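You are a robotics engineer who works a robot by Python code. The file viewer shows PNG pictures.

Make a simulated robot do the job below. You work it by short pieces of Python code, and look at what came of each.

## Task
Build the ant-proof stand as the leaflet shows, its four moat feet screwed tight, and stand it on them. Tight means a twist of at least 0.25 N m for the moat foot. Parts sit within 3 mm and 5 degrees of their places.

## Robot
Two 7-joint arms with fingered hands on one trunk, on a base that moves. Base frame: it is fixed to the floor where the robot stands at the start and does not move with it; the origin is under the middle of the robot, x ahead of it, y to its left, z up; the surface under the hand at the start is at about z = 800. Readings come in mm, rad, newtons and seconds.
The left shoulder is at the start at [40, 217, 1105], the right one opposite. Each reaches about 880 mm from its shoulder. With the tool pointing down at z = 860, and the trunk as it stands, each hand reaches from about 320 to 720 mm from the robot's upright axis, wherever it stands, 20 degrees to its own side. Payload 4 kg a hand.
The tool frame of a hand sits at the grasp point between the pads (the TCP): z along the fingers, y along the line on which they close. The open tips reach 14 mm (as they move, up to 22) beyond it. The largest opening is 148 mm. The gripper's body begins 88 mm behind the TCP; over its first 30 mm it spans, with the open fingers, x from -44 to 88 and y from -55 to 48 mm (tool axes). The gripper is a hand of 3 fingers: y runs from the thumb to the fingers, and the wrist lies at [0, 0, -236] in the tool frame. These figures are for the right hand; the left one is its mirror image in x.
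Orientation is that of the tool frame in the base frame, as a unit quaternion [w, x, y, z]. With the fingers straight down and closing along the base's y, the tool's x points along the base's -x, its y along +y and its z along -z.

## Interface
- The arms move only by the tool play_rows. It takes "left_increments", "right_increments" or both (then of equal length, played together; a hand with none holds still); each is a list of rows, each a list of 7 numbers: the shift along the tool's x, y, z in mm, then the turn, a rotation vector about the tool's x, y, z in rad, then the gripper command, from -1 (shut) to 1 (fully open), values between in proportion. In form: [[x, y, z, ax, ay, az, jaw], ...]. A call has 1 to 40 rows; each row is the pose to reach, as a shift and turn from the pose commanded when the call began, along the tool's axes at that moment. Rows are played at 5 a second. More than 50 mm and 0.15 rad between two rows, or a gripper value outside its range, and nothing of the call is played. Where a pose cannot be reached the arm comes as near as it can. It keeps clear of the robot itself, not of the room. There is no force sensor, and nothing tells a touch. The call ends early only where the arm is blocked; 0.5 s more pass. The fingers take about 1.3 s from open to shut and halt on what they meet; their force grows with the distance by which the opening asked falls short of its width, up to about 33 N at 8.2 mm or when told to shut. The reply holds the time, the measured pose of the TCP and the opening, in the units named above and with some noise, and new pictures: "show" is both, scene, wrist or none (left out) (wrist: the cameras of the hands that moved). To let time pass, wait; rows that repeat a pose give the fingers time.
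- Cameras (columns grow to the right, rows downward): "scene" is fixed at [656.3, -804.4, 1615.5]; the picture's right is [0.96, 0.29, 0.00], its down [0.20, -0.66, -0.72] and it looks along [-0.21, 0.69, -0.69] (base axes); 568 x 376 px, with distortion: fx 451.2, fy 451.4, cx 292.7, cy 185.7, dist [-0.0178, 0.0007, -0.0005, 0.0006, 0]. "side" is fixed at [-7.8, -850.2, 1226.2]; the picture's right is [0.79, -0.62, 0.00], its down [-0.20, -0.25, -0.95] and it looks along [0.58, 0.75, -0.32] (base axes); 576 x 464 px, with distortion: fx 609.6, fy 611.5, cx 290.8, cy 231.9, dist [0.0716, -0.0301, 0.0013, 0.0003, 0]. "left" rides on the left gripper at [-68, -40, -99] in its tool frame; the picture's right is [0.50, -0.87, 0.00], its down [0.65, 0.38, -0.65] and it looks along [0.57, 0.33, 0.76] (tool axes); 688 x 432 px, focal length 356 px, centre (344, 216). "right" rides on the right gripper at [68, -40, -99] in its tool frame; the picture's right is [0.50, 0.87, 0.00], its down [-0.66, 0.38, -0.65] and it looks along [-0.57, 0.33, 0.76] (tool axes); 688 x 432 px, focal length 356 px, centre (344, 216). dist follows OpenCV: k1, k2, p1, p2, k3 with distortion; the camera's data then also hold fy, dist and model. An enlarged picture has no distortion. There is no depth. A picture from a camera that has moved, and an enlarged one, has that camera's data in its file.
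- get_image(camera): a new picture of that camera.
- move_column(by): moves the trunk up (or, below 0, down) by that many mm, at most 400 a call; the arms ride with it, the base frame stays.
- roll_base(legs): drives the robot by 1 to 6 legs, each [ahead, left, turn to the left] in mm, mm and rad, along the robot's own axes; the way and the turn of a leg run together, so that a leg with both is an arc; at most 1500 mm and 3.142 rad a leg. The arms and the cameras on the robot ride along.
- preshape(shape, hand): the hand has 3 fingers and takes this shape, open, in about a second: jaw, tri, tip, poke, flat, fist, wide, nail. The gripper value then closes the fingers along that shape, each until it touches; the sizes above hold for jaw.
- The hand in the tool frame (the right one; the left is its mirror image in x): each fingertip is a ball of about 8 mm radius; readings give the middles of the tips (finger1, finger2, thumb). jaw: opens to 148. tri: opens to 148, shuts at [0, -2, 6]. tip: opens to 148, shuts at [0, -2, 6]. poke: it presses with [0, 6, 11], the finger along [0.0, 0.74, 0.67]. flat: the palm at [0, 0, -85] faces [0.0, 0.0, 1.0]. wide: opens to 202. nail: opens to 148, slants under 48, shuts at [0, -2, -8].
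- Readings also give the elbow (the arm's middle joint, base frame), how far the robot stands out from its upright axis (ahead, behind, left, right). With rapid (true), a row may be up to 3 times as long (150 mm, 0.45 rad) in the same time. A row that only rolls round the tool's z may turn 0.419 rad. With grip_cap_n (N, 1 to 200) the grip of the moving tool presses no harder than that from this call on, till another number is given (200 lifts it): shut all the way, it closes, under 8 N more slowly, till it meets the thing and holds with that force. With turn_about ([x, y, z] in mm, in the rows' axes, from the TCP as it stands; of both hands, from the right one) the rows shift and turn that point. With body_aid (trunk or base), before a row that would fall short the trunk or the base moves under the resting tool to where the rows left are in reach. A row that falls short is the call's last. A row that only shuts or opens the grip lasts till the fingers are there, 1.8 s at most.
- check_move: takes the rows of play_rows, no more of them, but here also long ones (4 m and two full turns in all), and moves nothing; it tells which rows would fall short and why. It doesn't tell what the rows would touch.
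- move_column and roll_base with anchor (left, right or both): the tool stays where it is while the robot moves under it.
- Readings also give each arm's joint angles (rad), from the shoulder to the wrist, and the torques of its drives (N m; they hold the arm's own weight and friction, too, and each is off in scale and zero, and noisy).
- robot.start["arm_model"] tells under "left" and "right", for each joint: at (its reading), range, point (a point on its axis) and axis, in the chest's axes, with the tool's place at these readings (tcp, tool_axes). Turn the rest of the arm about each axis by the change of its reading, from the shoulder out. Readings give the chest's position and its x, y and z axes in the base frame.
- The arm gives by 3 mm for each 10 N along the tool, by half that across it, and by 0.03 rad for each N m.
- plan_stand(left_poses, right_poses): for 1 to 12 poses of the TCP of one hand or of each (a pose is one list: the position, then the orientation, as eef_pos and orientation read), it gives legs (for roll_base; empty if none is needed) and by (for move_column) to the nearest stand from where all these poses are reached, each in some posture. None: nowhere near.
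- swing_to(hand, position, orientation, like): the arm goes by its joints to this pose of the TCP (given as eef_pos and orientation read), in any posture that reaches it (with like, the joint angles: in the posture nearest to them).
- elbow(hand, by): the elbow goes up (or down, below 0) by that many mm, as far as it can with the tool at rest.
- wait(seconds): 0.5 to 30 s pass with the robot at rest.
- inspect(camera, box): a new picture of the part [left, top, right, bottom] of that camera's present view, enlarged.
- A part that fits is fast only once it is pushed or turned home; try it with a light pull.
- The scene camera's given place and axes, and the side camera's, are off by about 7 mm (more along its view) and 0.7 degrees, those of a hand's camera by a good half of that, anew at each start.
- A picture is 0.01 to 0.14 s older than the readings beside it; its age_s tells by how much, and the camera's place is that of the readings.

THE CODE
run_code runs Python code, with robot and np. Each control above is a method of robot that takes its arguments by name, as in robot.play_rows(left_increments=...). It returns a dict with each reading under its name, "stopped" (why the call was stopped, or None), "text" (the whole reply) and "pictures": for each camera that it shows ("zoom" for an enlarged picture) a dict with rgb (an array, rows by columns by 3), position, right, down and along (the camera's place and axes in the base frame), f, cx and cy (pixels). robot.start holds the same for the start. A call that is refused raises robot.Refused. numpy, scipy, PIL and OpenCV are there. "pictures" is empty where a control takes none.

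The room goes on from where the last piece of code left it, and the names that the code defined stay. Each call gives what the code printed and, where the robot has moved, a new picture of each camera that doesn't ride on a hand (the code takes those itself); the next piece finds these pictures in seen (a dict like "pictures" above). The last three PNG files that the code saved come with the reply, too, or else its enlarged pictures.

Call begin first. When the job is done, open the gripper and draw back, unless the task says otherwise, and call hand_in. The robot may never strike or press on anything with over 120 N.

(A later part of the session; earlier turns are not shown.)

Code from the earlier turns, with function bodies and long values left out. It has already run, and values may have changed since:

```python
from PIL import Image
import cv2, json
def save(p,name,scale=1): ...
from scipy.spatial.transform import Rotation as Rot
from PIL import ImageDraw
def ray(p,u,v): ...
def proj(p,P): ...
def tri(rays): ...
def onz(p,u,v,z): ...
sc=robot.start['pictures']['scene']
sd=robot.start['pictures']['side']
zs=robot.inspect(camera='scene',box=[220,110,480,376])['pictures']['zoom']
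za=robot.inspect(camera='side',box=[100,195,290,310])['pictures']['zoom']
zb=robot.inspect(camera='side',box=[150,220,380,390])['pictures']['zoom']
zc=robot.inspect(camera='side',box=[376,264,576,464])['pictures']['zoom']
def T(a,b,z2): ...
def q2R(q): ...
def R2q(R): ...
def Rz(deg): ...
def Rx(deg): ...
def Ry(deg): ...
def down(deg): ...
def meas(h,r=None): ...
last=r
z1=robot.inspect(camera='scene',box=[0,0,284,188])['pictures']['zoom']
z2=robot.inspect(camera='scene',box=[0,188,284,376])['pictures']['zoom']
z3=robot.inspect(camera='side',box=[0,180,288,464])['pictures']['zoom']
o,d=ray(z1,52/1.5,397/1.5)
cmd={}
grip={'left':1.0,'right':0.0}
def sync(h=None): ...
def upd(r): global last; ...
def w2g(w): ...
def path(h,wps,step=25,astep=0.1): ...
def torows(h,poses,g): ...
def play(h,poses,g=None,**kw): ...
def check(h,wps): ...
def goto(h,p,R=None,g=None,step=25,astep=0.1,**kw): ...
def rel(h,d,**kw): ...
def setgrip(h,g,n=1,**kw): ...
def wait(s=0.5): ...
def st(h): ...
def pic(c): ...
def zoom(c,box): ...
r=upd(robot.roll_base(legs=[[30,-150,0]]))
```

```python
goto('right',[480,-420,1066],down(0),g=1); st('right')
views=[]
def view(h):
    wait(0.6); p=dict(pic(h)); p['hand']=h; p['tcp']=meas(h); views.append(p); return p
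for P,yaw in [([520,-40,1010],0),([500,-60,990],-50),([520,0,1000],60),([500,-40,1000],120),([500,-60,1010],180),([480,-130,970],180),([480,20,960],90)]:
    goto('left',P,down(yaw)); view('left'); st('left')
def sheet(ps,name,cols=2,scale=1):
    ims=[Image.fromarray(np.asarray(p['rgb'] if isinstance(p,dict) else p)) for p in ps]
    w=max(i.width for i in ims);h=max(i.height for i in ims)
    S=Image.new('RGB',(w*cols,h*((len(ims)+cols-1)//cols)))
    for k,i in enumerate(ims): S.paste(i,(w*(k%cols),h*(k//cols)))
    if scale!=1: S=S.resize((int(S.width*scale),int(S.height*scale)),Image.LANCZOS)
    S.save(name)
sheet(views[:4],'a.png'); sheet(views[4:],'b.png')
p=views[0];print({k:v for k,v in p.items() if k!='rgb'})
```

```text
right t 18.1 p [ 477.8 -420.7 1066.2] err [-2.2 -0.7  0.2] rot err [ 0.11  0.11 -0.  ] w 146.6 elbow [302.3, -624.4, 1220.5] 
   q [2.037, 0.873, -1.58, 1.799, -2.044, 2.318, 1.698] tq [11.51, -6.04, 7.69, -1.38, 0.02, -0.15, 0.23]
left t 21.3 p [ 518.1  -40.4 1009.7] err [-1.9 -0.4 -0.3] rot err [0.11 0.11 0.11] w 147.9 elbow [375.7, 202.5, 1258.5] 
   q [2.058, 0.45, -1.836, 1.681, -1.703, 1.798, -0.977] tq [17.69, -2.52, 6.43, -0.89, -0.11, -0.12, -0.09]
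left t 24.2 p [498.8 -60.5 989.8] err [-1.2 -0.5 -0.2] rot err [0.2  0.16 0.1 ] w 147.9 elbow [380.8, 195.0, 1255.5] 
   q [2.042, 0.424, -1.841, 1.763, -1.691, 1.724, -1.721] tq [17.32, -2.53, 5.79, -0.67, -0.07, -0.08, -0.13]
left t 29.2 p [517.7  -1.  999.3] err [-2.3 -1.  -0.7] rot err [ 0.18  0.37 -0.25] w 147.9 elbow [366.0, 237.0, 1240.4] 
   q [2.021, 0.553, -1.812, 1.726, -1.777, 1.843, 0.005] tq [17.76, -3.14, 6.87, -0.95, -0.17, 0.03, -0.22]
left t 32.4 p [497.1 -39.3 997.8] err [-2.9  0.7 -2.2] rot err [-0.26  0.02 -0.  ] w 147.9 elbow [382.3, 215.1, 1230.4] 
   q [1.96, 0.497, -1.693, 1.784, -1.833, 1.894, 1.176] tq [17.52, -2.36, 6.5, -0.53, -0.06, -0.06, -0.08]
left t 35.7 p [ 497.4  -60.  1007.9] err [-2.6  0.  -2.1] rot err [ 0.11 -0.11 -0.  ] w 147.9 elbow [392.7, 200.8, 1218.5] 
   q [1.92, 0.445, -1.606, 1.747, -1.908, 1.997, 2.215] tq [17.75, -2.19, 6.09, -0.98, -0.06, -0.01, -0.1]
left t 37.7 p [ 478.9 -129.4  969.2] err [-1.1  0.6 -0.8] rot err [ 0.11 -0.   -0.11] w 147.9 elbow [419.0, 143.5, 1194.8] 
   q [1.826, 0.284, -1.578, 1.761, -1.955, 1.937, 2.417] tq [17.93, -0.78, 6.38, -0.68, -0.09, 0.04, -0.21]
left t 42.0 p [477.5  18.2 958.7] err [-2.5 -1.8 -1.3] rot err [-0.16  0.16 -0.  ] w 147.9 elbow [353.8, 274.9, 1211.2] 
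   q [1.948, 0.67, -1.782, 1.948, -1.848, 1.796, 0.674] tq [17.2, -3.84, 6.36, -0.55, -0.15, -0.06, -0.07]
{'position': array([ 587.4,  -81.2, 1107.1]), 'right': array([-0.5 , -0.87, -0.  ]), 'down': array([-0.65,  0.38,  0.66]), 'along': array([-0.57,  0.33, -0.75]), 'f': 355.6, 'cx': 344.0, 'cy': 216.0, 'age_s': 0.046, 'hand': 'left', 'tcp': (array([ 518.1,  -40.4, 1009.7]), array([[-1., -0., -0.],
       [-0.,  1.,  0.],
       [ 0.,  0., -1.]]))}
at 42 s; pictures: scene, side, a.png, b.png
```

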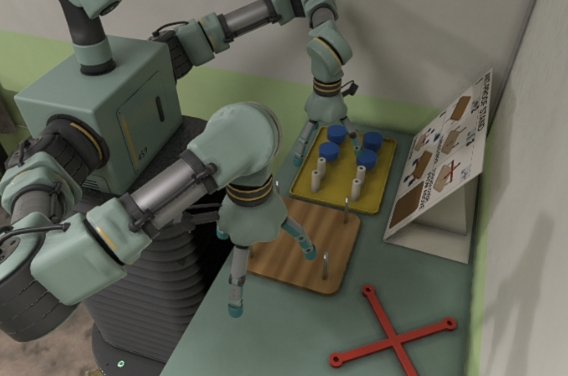

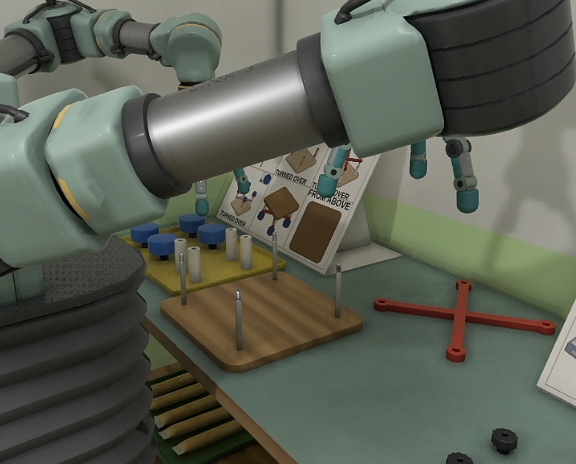

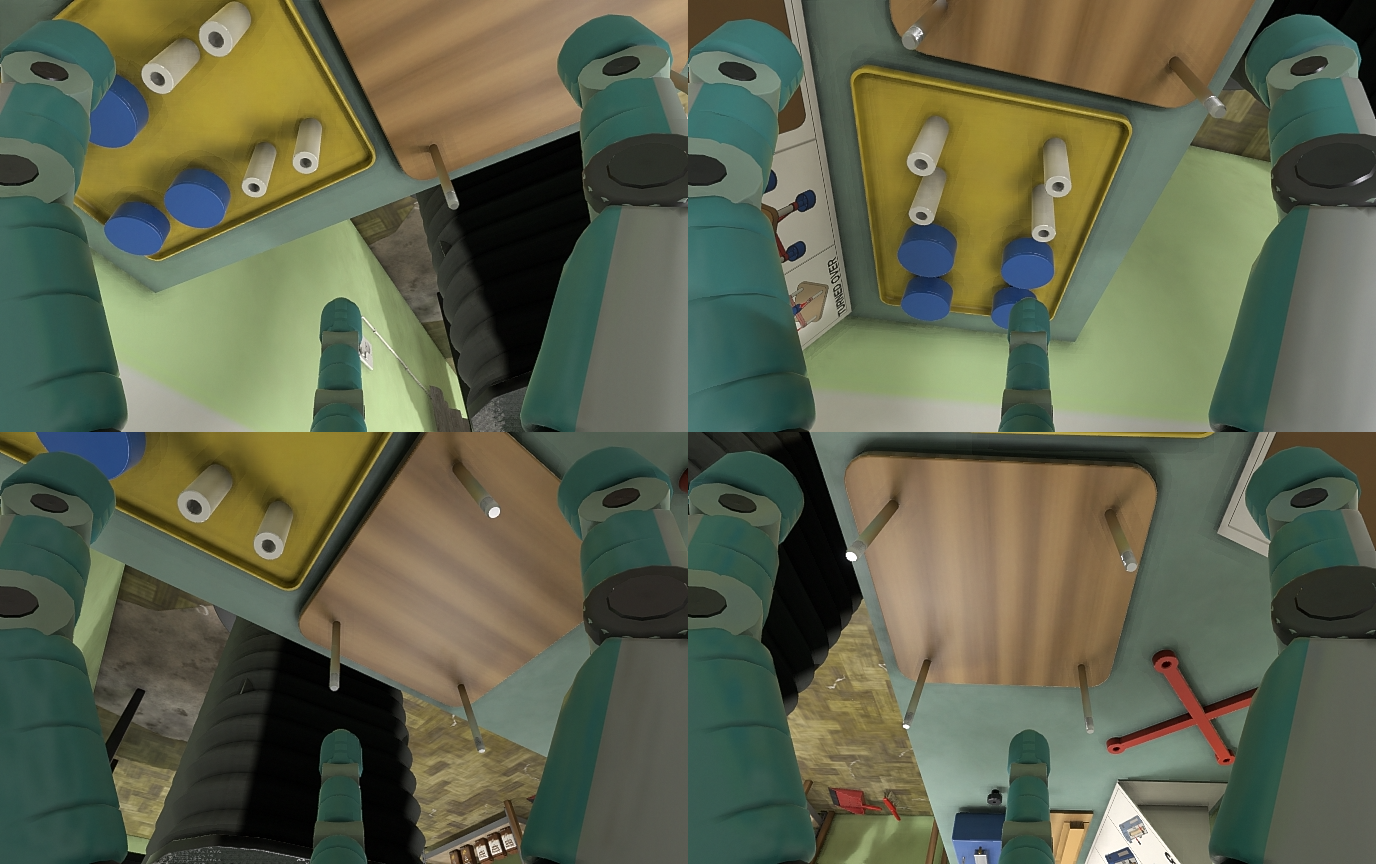

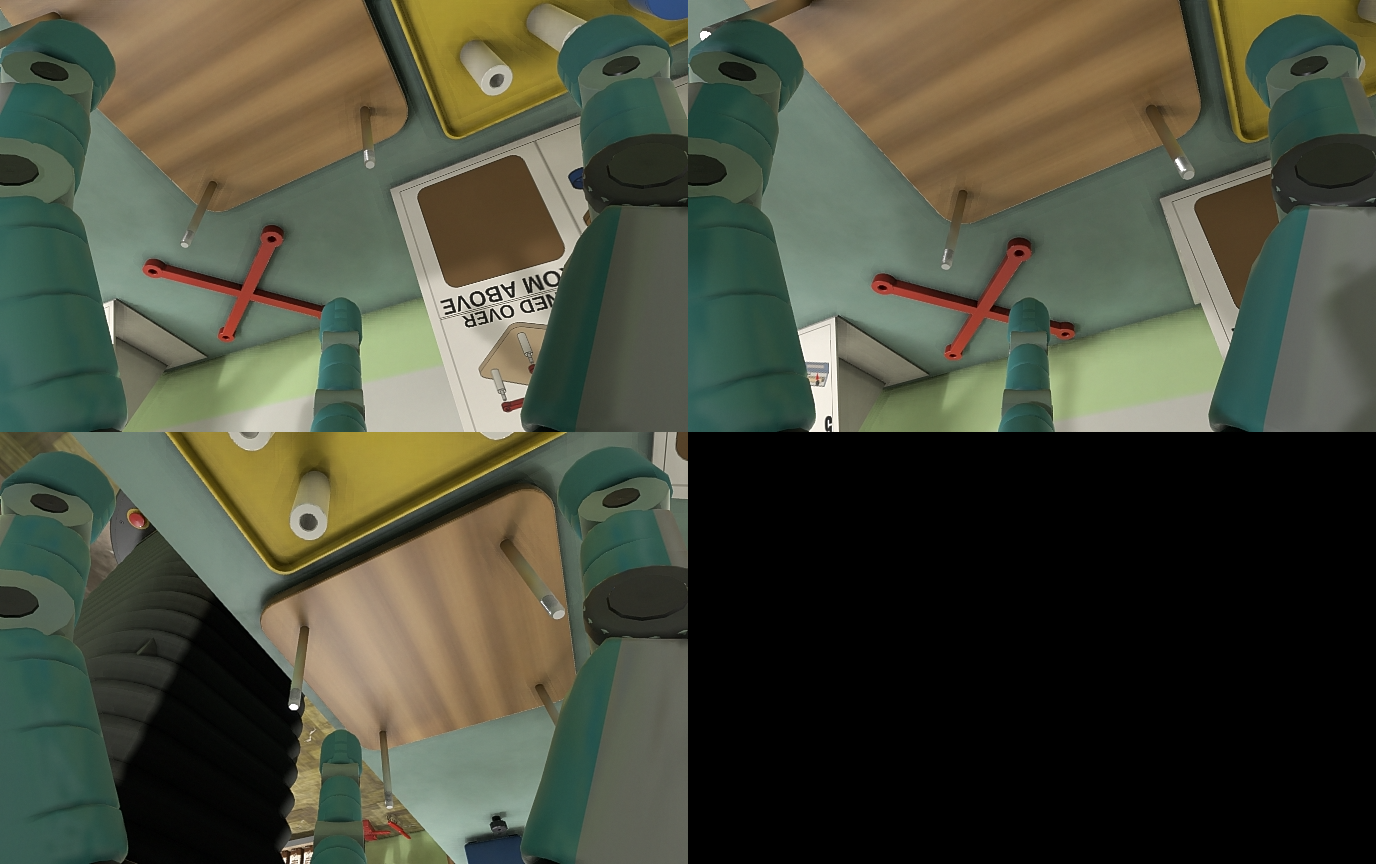

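```python
from scipy.optimize import least_squares
from scipy.ndimage import map_coordinates, gaussian_filter
for p in views: p['cam']='left'
for p in (sc,zs): p['cam']='scene'
for p in (sd,za,zb,zc,z3): p['cam']='side'
corr={c:np.zeros(6) for c in ['left','right','scene','side']}
def cal(p,c6=None):
    c6=corr[p['cam']] if c6 is None else c6
    Rm=np.stack([p['right'],p['down'],p['along']],1).astype(float)
    U,_,Vt=np.linalg.svd(Rm); Rm=U@Vt
    Rn=Rm@Rot.from_rotvec(c6[3:]).as_matrix()
    q=dict(p); q['position']=np.array(p['position'])+Rm@c6[:3]; q['right'],q['down'],q['along']=Rn.T
    return q
pts={'NL':[397,-69,900],'FL':[565,-79,900],'FR':[557,-246,900],'NR':[388,-237,900],
 'Snl':[469,72,864],'Snr':[467,20,864],'Sfl':[573,70,864],'Sfr':[571,17,864],
 'Fnl':[474,228,847],'Fnr':[471,146,847],'Ffl':[578,226,847],'Ffr':[576,143,847],
 'C1':[652,-245,811],'C2':[819,-276,811],'C3':[621,-412,811],'C4':[792,-436,811]}
pts={k:np.array(v,float) for k,v in pts.items()}
man=[dict(Sfr=(213,37),Sfl=(157,78),Snr=(305,160),Snl=(255,186),NL=(453,204),Fnr=(196,201),Fnl=(134,233)),
dict(Sfr=(234,162),Sfl=(234,214),Snr=(369,186),Snl=(355,233),FL=(224,41),NL=(531,110),Ffr=(237,256),Ffl=(237,302),Fnr=(339,267)),
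dict(Snl=(194,75),Snr=(269,113),FL=(493,80),NL=(334,255),NR=(482,318)),
dict(NL=(163,124),FL=(443,134),NR=(218,293),FR=(402,297),C1=(478,231),C3=(428,315),C4=(540,329)),
dict(Sfr=(496,79),FL=(370,163),FR=(185,244),C1=(272,237),C3=(152,270),C4=(227,337)),
dict(FL=(499,172),FR=(258,264),C1=(331,252),C3=(193,285),C4=(265,355),C2=(380,331)),
dict(Snr=(309,89),NL=(294,274),FL=(559,181),NR=(389,373))]
obs=[]
for p,m in zip(views,man):
    for k,uv in m.items(): obs.append([p,k,np.array(uv,float)+0.5,0.7])
for k,a,b,z in [('NL',(363,197),(118,150),zb),('FL',(559,245),(468,73),zb),('FR',(499,403),(709,189),zb),('NR',(281,342),(329,290),zb),
  ('Snl',(487,141),(362,289),za),('Snr',(470,177),(424,327),za),('Sfl',(599,163),(594,240),za),('Sfr',(585,201),(661,273),za),
  ('Fnl',(529,60),(200,228),za),('Fnr',(507,108),(283,281),za),('Ffl',(631,79),(416,187),za),('Ffr',(614,130),(507,235),za),
  ('C1',(618,507),(170,131),zc),('C2',(848,602),(456,65),zc),('C3',(527,705),(426,298),zc)]:
    obs.append([zs,k,np.array(a)/2,1.0]); obs.append([z,k,np.array(b)/1.5,1.5])
obs.append([zc,'C4',np.array((736,206))/1.5,1.5])
def BA(obs,cams,verbose=True):
    keys=sorted({o[1] for o in obs})
    x0=np.concatenate([corr[c] for c in cams]+[pts[k] for k in keys])
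    n=6*len(cams)
    def res(x,raw=False):
        C=dict(corr); C.update({c:x[6*i:6*i+6] for i,c in enumerate(cams)})
        P={k:x[n+3*i:n+3*i+3] for i,k in enumerate(keys)}
        cache={}; out=[]
        for p,k,uv,s in obs:
            if id(p) not in cache: cache[id(p)]=cal(p,C[p['cam']])
            out.append((proj(cache[id(p)],P[k])-uv)/(1 if raw else s))
        if raw: return out
        for c in cams:
            s=(4,0.007) if c in('left','right') else (8,0.012)
            out.append(C[c][:3]/s[0]); out.append(C[c][3:]/s[1])
        return np.concatenate(out)
    s=least_squares(res,x0,x_scale='jac',loss='soft_l1')
    cov=np.linalg.inv(s.jac.T@s.jac); sg=np.sqrt(np.diag(cov))
    for i,c in enumerate(cams):
        corr[c]=s.x[6*i:6*i+6].copy(); print(c,corr[c][:3],np.degrees(corr[c][3:]),'+-',sg[6*i:6*i+3],np.degrees(sg[6*i+3:6*i+6]))
    for i,k in enumerate(keys):
        pts[k]=s.x[n+3*i:n+3*i+3].copy(); print(k,pts[k],sg[n+3*i:n+3*i+3])
    rr=res(s.x,True)
    if verbose:
        seenp=[]
        for o in obs:
            if not any(o[0] is q for q in seenp): seenp.append(o[0])
        for q in seenp: print(q['cam'],' '.join('%s(%.1f,%.1f)'%(o[1],*e) for o,e in zip(obs,rr) if o[0] is q))
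BA(obs,['left','scene','side'])
```

```text
left [2.95 0.19 5.2 ] [-0.64 -0.58  0.43] +- [0.83 2.89 3.4 ] [0.18 0.19 0.17]
scene [-7.6  -5.85 -5.58] [-0.03  0.08  0.12] +- [5.93 5.54 5.63] [0.27 0.31 0.3 ]
side [ -4.97  -0.95 -12.34] [-0.52  0.15 -0.41] +- [4.19 4.83 4.36] [0.22 0.23 0.17]
C1 [ 647.34 -245.55  806.95] [1.16 0.95 4.92]
C2 [ 818.82 -274.68  804.62] [2.48 1.53 5.24]
C3 [ 614.86 -414.74  807.15] [1.56 1.58 5.04]
C4 [ 785.36 -445.56  809.04] [2.4  1.99 5.26]
FL [560.51 -74.52 895.08] [0.34 0.28 4.56]
FR [ 551.46 -244.85  895.83] [0.81 0.87 4.64]
Ffl [574.92 237.02 836.84] [1.43 3.46 5.38]
Ffr [572.29 153.01 837.29] [1.14 2.63 5.28]
Fnl [469.61 242.1  836.8 ] [1.23 1.99 5.02]
Fnr [466.2  154.95 836.36] [1.03 1.7  5.12]
NL [389.38 -65.66 894.65] [0.53 0.51 4.56]
NR [ 380.41 -236.11  896.23] [0.93 1.37 4.56]
Sfl [569.19  77.56 855.9 ] [0.65 1.29 5.02]
Sfr [567.94  23.56 856.79] [0.75 0.87 4.86]
Snl [462.58  78.9  857.99] [0.63 0.68 4.79]
Snr [461.57  26.76 857.22] [0.46 0.44 4.66]
left Sfr(2.5,0.7) Sfl(0.1,0.3) Snr(0.6,1.2) Snl(-0.0,0.9) NL(2.0,1.2) Fnr(0.3,1.5) Fnl(0.1,-0.0)
left Sfr(-2.7,-0.2) Sfl(-1.2,-0.1) Snr(-0.5,-1.8) Snl(0.1,-1.6) FL(-4.3,-0.2) NL(0.4,0.5) Ffr(-0.1,-0.2) Ffl(0.1,0.2) Fnr(-0.8,0.3)
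left Snl(0.2,-0.6) Snr(-0.5,-1.4) FL(0.0,-0.4) NL(0.3,-0.8) NR(-1.0,-0.8)
left NL(1.0,-0.7) FL(-0.1,-0.3) NR(0.1,0.1) FR(0.1,0.4) C1(0.2,-0.1) C3(-0.5,0.3) C4(-0.4,-1.6)
left Sfr(0.8,-0.1) FL(-0.1,-0.2) FR(0.4,-0.7) C1(-0.1,0.8) C3(0.2,0.1) C4(-0.7,0.1)
left FL(0.2,-0.1) FR(-0.3,0.2) C1(-0.1,-0.6) C3(0.6,0.8) C4(0.4,0.1) C2(-0.4,-0.0)
left Snr(-0.2,0.4) NL(0.3,-0.1) FL(-2.2,1.7) NR(0.4,1.0)
scene NL(-0.7,0.2) FL(0.2,0.1) FR(0.1,0.1) NR(-0.6,-0.0) Snl(-0.7,-0.4) Snr(0.3,-0.2) Sfl(-0.1,0.7) Sfr(0.7,0.6) Fnl(0.4,-0.7) Fnr(0.0,0.7) Ffl(-0.0,0.1) Ffr(0.0,-0.1) C1(-0.2,-0.2) C2(1.5,-0.3) C3(-0.7,-0.4)
side NL(-0.7,-0.5) FL(-0.3,-0.7) FR(-0.1,-0.1) NR(0.0,0.2)
side Snl(-0.4,-1.6) Snr(0.7,-0.5) Sfl(-1.1,0.2) Sfr(1.2,0.4) Fnl(0.1,0.2) Fnr(0.7,2.2) Ffl(0.4,0.4) Ffr(-0.6,-0.3)
side C1(0.1,0.1) C2(-0.8,0.2) C3(-0.1,2.5) C4(0.8,-1.3)
at 42 s; pictures: none, as the robot has not moved
```

```python
def crop(p,uv,half=16,s=6,marks=(),label=''):
    u,v=uv; im=np.asarray(p['rgb'])
    M=np.array([[1/s,0,u-half+0.5/s-0.5],[0,1/s,v-half+0.5/s-0.5]])
    c=cv2.warpAffine(im,M,(2*half*s,2*half*s),flags=cv2.INTER_CUBIC|cv2.WARP_INVERSE_MAP)
    I=Image.fromarray(c); d=ImageDraw.Draw(I)
    for (m,col) in marks:
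        for a,b in np.atleast_2d(m):
            x,y=(a-u+half)*s,(b-v+half)*s
            d.ellipse([x-1.5,y-1.5,x+1.5,y+1.5],fill=col)
    d.text((2,2),label,fill=(255,255,0))
    return np.asarray(I)
cs=[]
for p,k,uv,s in obs:
    if p['cam']=='left':
        i=[j for j,q in enumerate(views) if q is p][0]
        cs.append(crop(p,uv,14,6,[(uv,(255,0,0)),(proj(cal(p),pts[k]),(0,255,0))],'%d %s'%(i,k)))
sheet(cs,'a.png',cols=8)
```

```text
at 42 s; pictures: a.png
```

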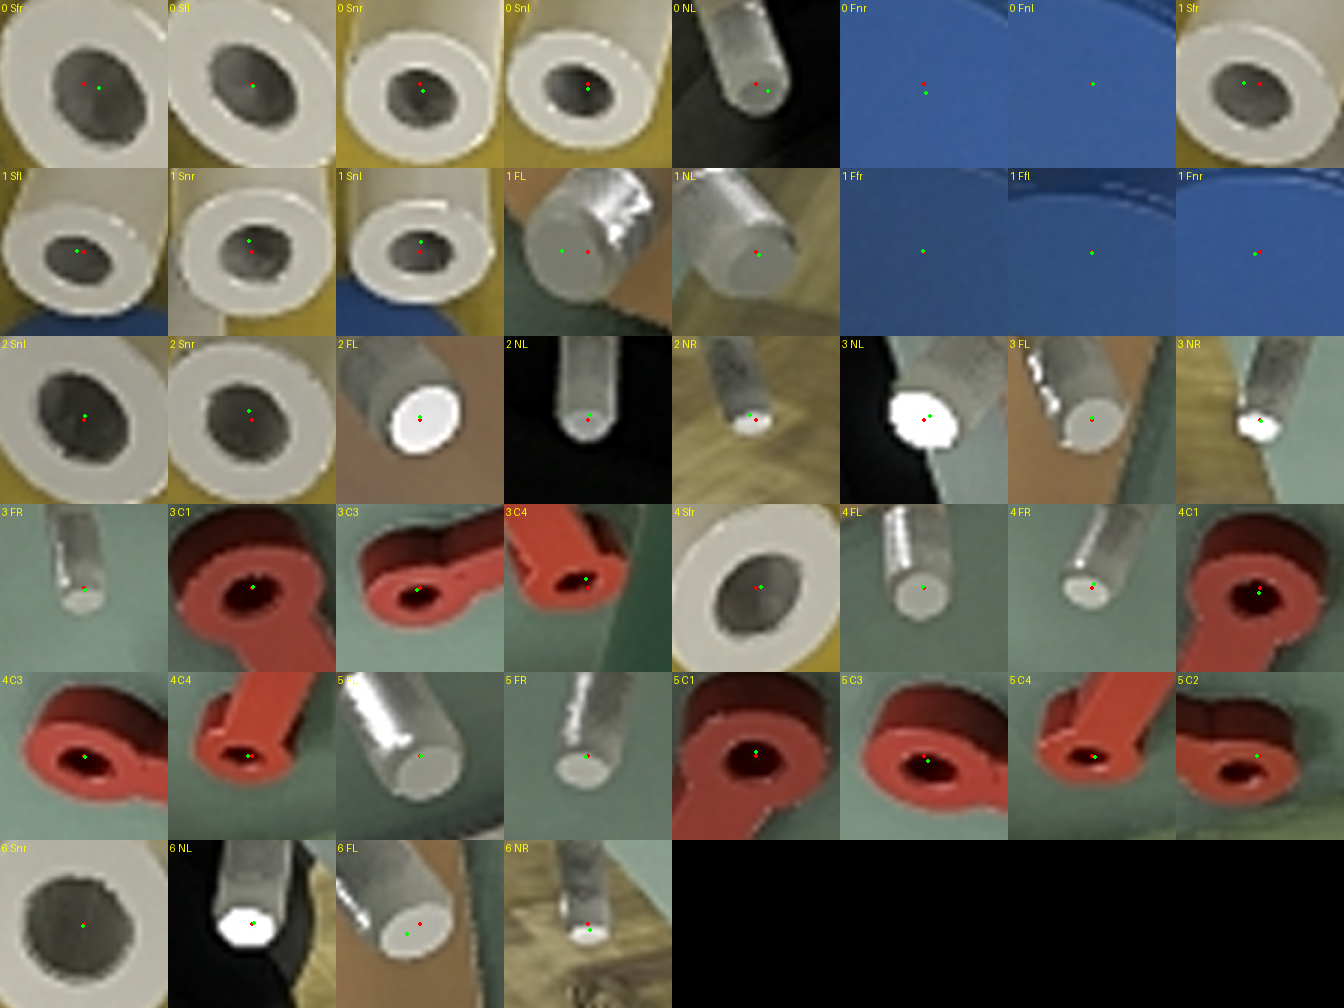

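```python
fix=[(99,95),(85,85),(86,98),(76,90),(84,92),None,None,(76,95),
(78,92),(88,85),(85,84),(60,88),(89,93),None,None,None,
(84,82),(80,87),(89,83),(82,88),(80,86),(83,84),(86,88),(83,91),
(82,96),(82,89),(83,92),(70,78),(87,90),(81,92),(78,87),(80,93),
(87,90),(74,86),(92,98),(80,98),(81,88),(90,95),(80,85),(65,99),
(79,88),(78,88),(80,90),(84,94)]
lo=[o for o in obs if o[0]['cam']=='left']; assert len(lo)==len(fix)
for o,f in zip(lo,fix):
    if f is None: o[3]=3.0
    else: o[2]=o[2]+(np.array(f)-84)/6; o[3]=0.4
BA(obs,['left','scene','side'])
print(tri([ray(cal(views[0]),157,292),ray(cal(views[1]),387,342),ray(cal(zs),228,6.5)]))
print(onz(cal(views[1]),165,317,796))
print(onz(cal(views[0]),351,219,0))
```

```text
left [2.14 1.37 4.76] [-0.36 -0.4   0.39] +- [0.48 2.91 3.37] [0.13 0.13 0.13]
scene [-4.61 -3.24 -4.89] [ 0.14 -0.09  0.14] +- [5.46 5.08 4.97] [0.25 0.29 0.26]
side [ -4.16   0.79 -12.3 ] [-0.37  0.1  -0.33] +- [3.7  4.79 3.5 ] [0.21 0.2  0.15]
C1 [ 647.29 -245.47  807.6 ] [0.89 0.67 4.7 ]
C2 [ 816.   -276.82  807.67] [1.82 1.03 4.91]
C3 [ 615.84 -413.69  807.61] [1.23 1.13 4.74]
C4 [ 784.06 -445.17  808.33] [1.81 1.41 4.87]
FL [560.97 -74.36 896.29] [0.27 0.21 4.48]
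FR [ 551.35 -245.07  897.22] [0.67 0.69 4.53]
Ffl [573.85 235.67 839.47] [1.87 3.83 5.25]
Ffr [571.51 151.19 839.43] [1.65 3.15 5.12]
Fnl [468.63 239.79 839.39] [1.53 3.15 5.05]
Fnr [465.51 154.1  839.65] [1.25 2.44 4.91]
NL [388.88 -65.5  895.35] [0.34 0.36 4.49]
NR [ 380.58 -236.35  896.72] [0.71 1.12 4.47]
Sfl [569.19  77.21 857.35] [0.53 1.02 4.82]
Sfr [567.52  23.62 858.4 ] [0.41 0.47 4.65]
Snl [462.76  79.23 858.82] [0.53 0.42 4.6 ]
Snr [461.06  27.04 858.23] [0.3  0.29 4.55]
left Sfr(0.3,0.5) Sfl(-0.0,0.7) Snr(0.2,0.5) Snl(0.6,0.7) NL(1.8,1.3) Fnr(0.1,4.2) Fnl(0.7,1.9)
left Sfr(-1.2,-0.6) Sfl(-0.8,-0.4) Snr(-0.7,-0.6) Snl(-0.5,-0.4) FL(-0.8,-0.1) NL(0.2,0.2) Ffr(-0.3,0.7) Ffl(-0.2,2.2) Fnr(-0.5,2.8)
left Snl(-0.1,-0.2) Snr(-0.4,-0.7) FL(-0.1,0.1) NL(0.0,-0.4) NR(-0.4,-0.2)
left NL(0.3,-0.6) FL(0.6,-0.1) NR(0.0,-0.1) FR(0.1,0.2) C1(-0.1,0.1) C3(-0.1,-0.2) C4(0.1,-0.2)
left Sfr(0.4,-0.1) FL(1.0,-0.0) FR(0.3,0.2) C1(0.1,0.3) C3(-0.1,0.3) C4(-0.2,0.0)
left FL(-0.2,-0.8) FR(-0.3,-0.7) C1(0.1,-0.3) C3(0.1,0.1) C4(0.0,0.1) C2(-0.1,-0.1)
left Snr(-0.0,0.4) NL(0.4,0.0) FL(-0.3,1.3) NR(0.3,0.5)
scene NL(-0.9,0.3) FL(0.6,-0.0) FR(-0.1,-0.1) NR(-0.7,0.2) Snl(-0.3,-0.3) Snr(0.2,-0.3) Sfl(0.2,0.7) Sfr(0.8,0.3) Fnl(0.1,-0.5) Fnr(-0.0,0.2) Ffl(-0.1,0.0) Ffr(-0.1,0.1) C1(-0.1,-0.0) C2(0.3,0.1) C3(-0.0,-0.6)
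side NL(-1.6,0.1) FL(0.1,-1.2) FR(0.1,-1.3) NR(0.4,0.3)
side Snl(-0.3,-0.8) Snr(-0.2,0.1) Sfl(-0.6,0.4) Sfr(0.7,0.1) Fnl(0.3,0.4) Fnr(0.3,0.4) Ffl(0.2,0.2) Ffr(0.0,0.0)
side C1(0.3,0.1) C2(0.1,-0.8) C3(-0.0,1.0) C4(-0.4,0.4)
(array([360.1 , 356.27, 799.27]), [1.06, 2.04, 1.16])
[688.99 349.07 796.  ]
[-284.21  397.12    0.  ]
at 42 s; pictures: none, as the robot has not moved
```

```python
goto('left',[500,-60,1000],down(90)); st('left')
r=upd(robot.elbow(hand='left',by=60)); st('left')
for P,R in [([500,-60,1000],Ry(-25)@down(90)),([500,-20,990],Ry(-25)@down(180)),([480,-60,990],Rx(25)@down(120))]:
    print(check('left',[(P,R)]))
```

```text
left t 43.3 p [496.8 -58.8 999.5] err [-3.2  1.2 -0.5] rot err [0.08 0.24 0.  ] w 147.9 elbow [389.1, 198.5, 1237.4] 
   q [1.984, 0.447, -1.724, 1.761, -1.789, 1.855, 0.689] tq [16.98, -1.64, 7.11, -1.61, -0.11, 0.01, -0.07]
left t 44.4 p [496.6 -59.  999.5] err [-3.4  1.  -0.5] rot err [0.   0.16 0.  ] w 147.9 elbow [360.5, 184.3, 1291.5] 
   q [2.182, 0.389, -2.016, 1.761, -1.499, 1.562, 0.71] tq [17.29, -2.87, 5.25, -1.9, -0.12, -0.14, -0.26]
every row is in reach
left fingertips at the last pose, as now bent (base frame): [[463.0, 11.0, 977.0], [463.0, -131.0, 977.0], [575.0, -60.0, 1029.0]]
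every row is in reach
left fingertips at the last pose, as now bent (base frame): [[436.0, -61.0, 954.0], [565.0, -61.0, 1014.0], [500.0, 62.0, 984.0]]
every row is in reach
left fingertips at the last pose, as now bent (base frame): [[407.0, -21.0, 1001.0], [478.0, -132.0, 950.0], [549.0, -21.0, 1001.0]]
at 44 s; pictures: scene, side
```

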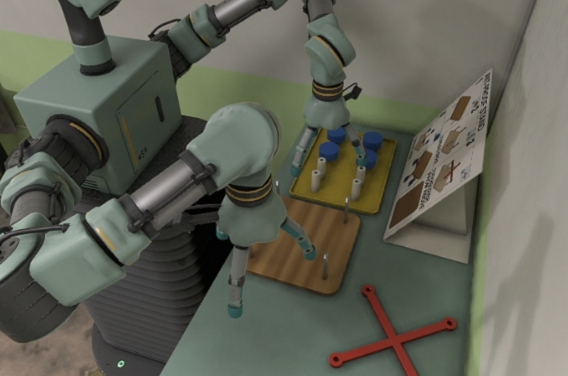

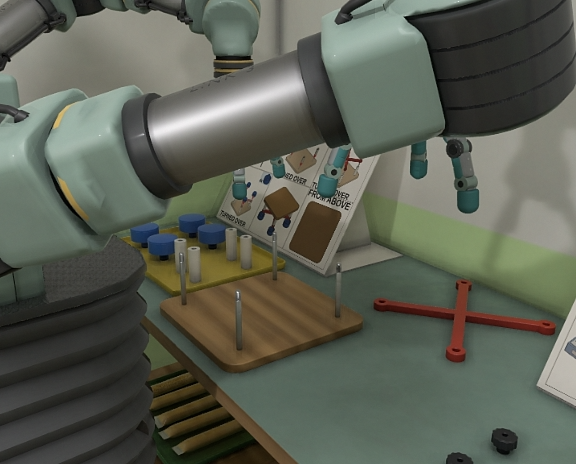

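```python
r=upd(robot.elbow(hand='left',by=70)); st('left')
n0=len(views)
for P,R in [([500,-60,1000],Ry(-25)@down(90)),([500,-40,990],Ry(-25)@down(160)),([490,-70,990],Rx(20)@down(120)),([500,-70,1000],Ry(-25)@down(-20))]:
    goto('left',P,R); view('left'); st('left')
goto('left',[500,-20,1000],down(0)); st('left')
for p in views[n0:]: p['cam']='left'
sheet(views[n0:],'a.png')
```

```text
left t 45.8 p [497.  -58.4 999.2] err [-3.   1.6 -0.8] rot err [-0.08  0.24  0.  ] w 147.9 elbow [320.6, 124.7, 1364.2] 
   q [2.436, 0.201, -2.44, 1.761, -1.005, 1.183, 0.565] tq [17.11, -2.16, 3.56, -2.38, -0.18, 0.02, 0.03]
left t 48.0 p [ 496.7  -60.2 1001.1] err [-3.3 -0.2  1.1] rot err [ 0.06 -0.07  0.1 ] w 147.9 elbow [300.3, 154.7, 1373.0] 
   q [2.485, 0.29, -2.313, 2.159, -1.723, 0.986, 1.391] tq [13.2, -2.07, 3.91, -3.1, -0.38, 0.08, -0.04]
left t 51.7 p [498.4 -41.4 988.8] err [-1.6 -1.4 -1.2] rot err [-0.19  0.06  0.03] w 147.9 elbow [322.3, 200.3, 1335.6] 
   q [2.361, 0.424, -2.194, 2.192, -1.888, 1.176, 2.564] tq [14.46, -2.37, 4.35, -2.14, -0.4, -0.17, -0.15]
left t 54.9 p [487.2 -71.3 989.1] err [-2.8 -1.3 -0.9] rot err [-0.03  0.03  0.05] w 147.9 elbow [357.7, 69.0, 1332.5] 
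   q [2.29, 0.066, -2.232, 1.674, -1.436, 1.642, 1.223] tq [17.3, 1.48, 4.4, -2.11, -0.17, 0.2, 0.01]
left t 61.0 p [498.4 -70.8 999.1] err [-1.6 -0.8 -0.9] rot err [0.16 0.11 0.11] w 147.9 elbow [317.3, 159.1, 1359.4] 
   q [2.409, 0.312, -2.21, 2.142, -1.792, 1.115, -0.545] tq [15.4, -2.19, 4.54, -2.4, -0.5, -0.08, 0.02]
left t 62.7 p [ 497.4  -18.6 1001. ] err [-2.6  1.4  1. ] rot err [-0.11 -0.    0.11] w 147.9 elbow [334.7, 195.2, 1322.6] 
   q [2.313, 0.422, -2.22, 1.806, -1.353, 1.412, -0.934] tq [17.11, -2.46, 5.37, -2.6, -0.2, -0.04, -0.07]
at 63 s; pictures: scene, side, a.png
```

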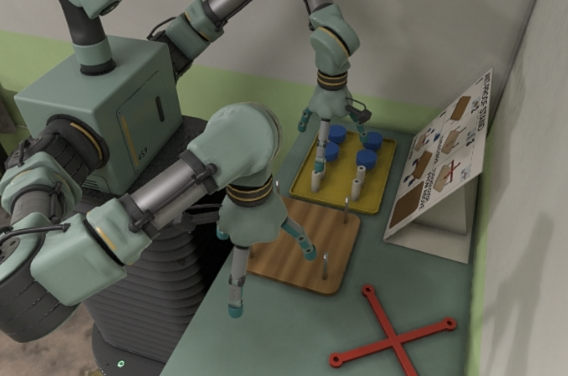

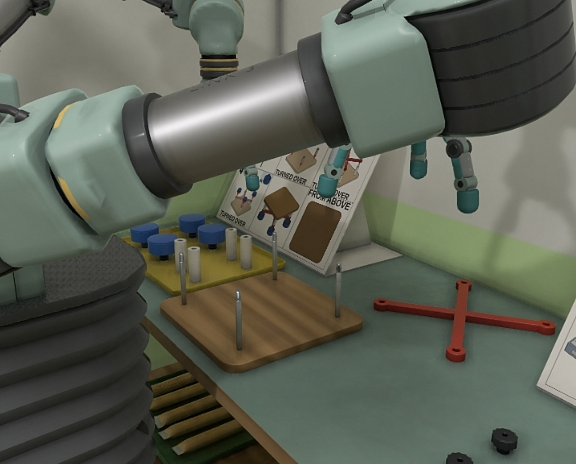

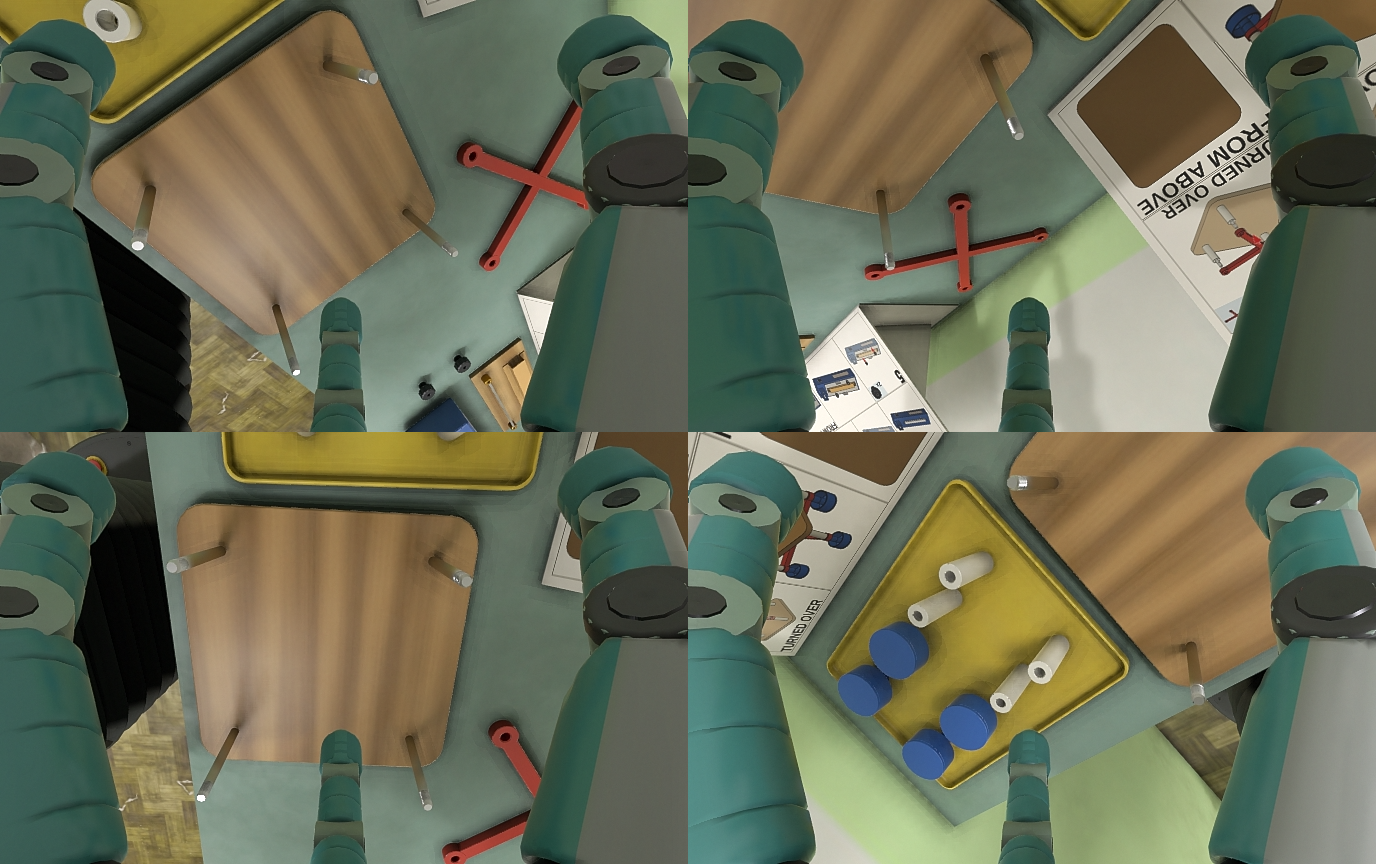

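```python
n1=len(views)
for P,R in [([500,-300,1000],down(0)),([560,-330,960],down(-30)),([520,-300,1000],Ry(-25)@down(40)),([520,-290,1000],down(90)),([500,-280,990],Rx(20)@down(70)),([580,-270,990],down(150)),([600,-290,980],Ry(-20)@down(220))]:
    t=check('right',[(P,R)])
    if not t.startswith('every'): print(t); continue
    goto('right',P,R); p=view('right'); p['cam']='right'; st('right')
sheet(views[n1:],'b.png')
def cand(ps,keys):
    L=[]
    for i in ps:
        p=views[i]
        for k in keys:
            q=cal(p)
            if (pts[k]-q['position'])@q['along']<30: continue
            uv=proj(q,pts[k])
            if 8<uv[0]<680 and 8<uv[1]<424: L.append((i,k,uv))
    return L
keys=[k for k in pts if k[0]!='F' or k in('FL','FR')]
L=cand(range(n0,n1),keys)
sheet([crop(views[i],uv,14,6,[(uv,(0,255,0))],'%d: %d %s'%(j,i,k)) for j,(i,k,uv) in enumerate(L)],'a.png',cols=8)
```

```text
right t 65.1 p [ 497.8 -300.9 1000.2] err [-2.2 -0.9  0.2] rot err [0.   0.23 0.11] w 146.6 elbow [374.9, -549.9, 1182.0] 
   q [1.81, 0.613, -1.475, 1.819, -2.079, 2.168, 2.054] tq [12.82, -0.77, 8.42, -1.45, -0.08, -0.13, 0.24]
right t 67.4 p [ 558.9 -329.3  958.2] err [-1.1  0.7 -1.8] rot err [ 0.19 -0.17 -0.02] w 146.6 elbow [382.3, -545.0, 1149.9] 
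   q [1.703, 0.609, -1.48, 1.616, -2.199, 2.14, 2.377] tq [13.77, -0.39, 8.78, -0.36, -0.05, -0.15, 0.23]
right t 71.4 p [ 517.3 -300.4 1001. ] err [-2.7 -0.4  1. ] rot err [ 0.14  0.08 -0.2 ] w 146.6 elbow [355.9, -571.0, 1198.8] 
   q [1.88, 0.689, -1.567, 2.152, -2.306, 1.897, 1.731] tq [12.08, -2.57, 8.55, -1.92, -0.49, -0.35, 0.24]
right t 75.1 p [ 519.2 -289.5  998.8] err [-0.8  0.5 -1.2] rot err [ 0.08 -0.08  0.  ] w 146.6 elbow [374.3, -530.7, 1219.9] 
   q [1.951, 0.56, -1.703, 1.728, -1.878, 1.941, 0.522] tq [13.44, -1.39, 8.52, -2.1, -0.12, -0.17, 0.22]
right t 77.2 p [ 497.3 -280.8  988.4] err [-2.7 -0.8 -1.6] rot err [ 0.1   0.03 -0.1 ] w 146.6 elbow [347.9, -591.9, 1157.2] 
   q [1.744, 0.764, -1.461, 1.869, -1.766, 1.721, 0.96] tq [12.15, -1.44, 8.62, -1.43, 0.07, -0.28, 0.16]
right t 81.2 p [ 579.9 -270.2  988.6] err [-0.1 -0.2 -1.4] rot err [-0.08  0.14 -0.38] w 146.6 elbow [396.3, -485.6, 1221.6] 
   q [1.941, 0.419, -1.796, 1.435, -1.829, 1.881, -0.667] tq [14.61, -0.36, 8.82, -1.69, -0.1, -0.22, 0.28]
right t 85.0 p [ 599.2 -289.7  979.3] err [-0.8  0.3 -0.7] rot err [ 0.12  0.18 -0.09] w 146.6 elbow [373.2, -529.2, 1232.3] 
   q [2.002, 0.546, -1.885, 1.766, -2.005, 1.534, -1.51] tq [13.09, -2.92, 9.3, -2.55, -0.4, -0.42, 0.26]
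at 85 s; pictures: scene, side, b.png, a.png
```

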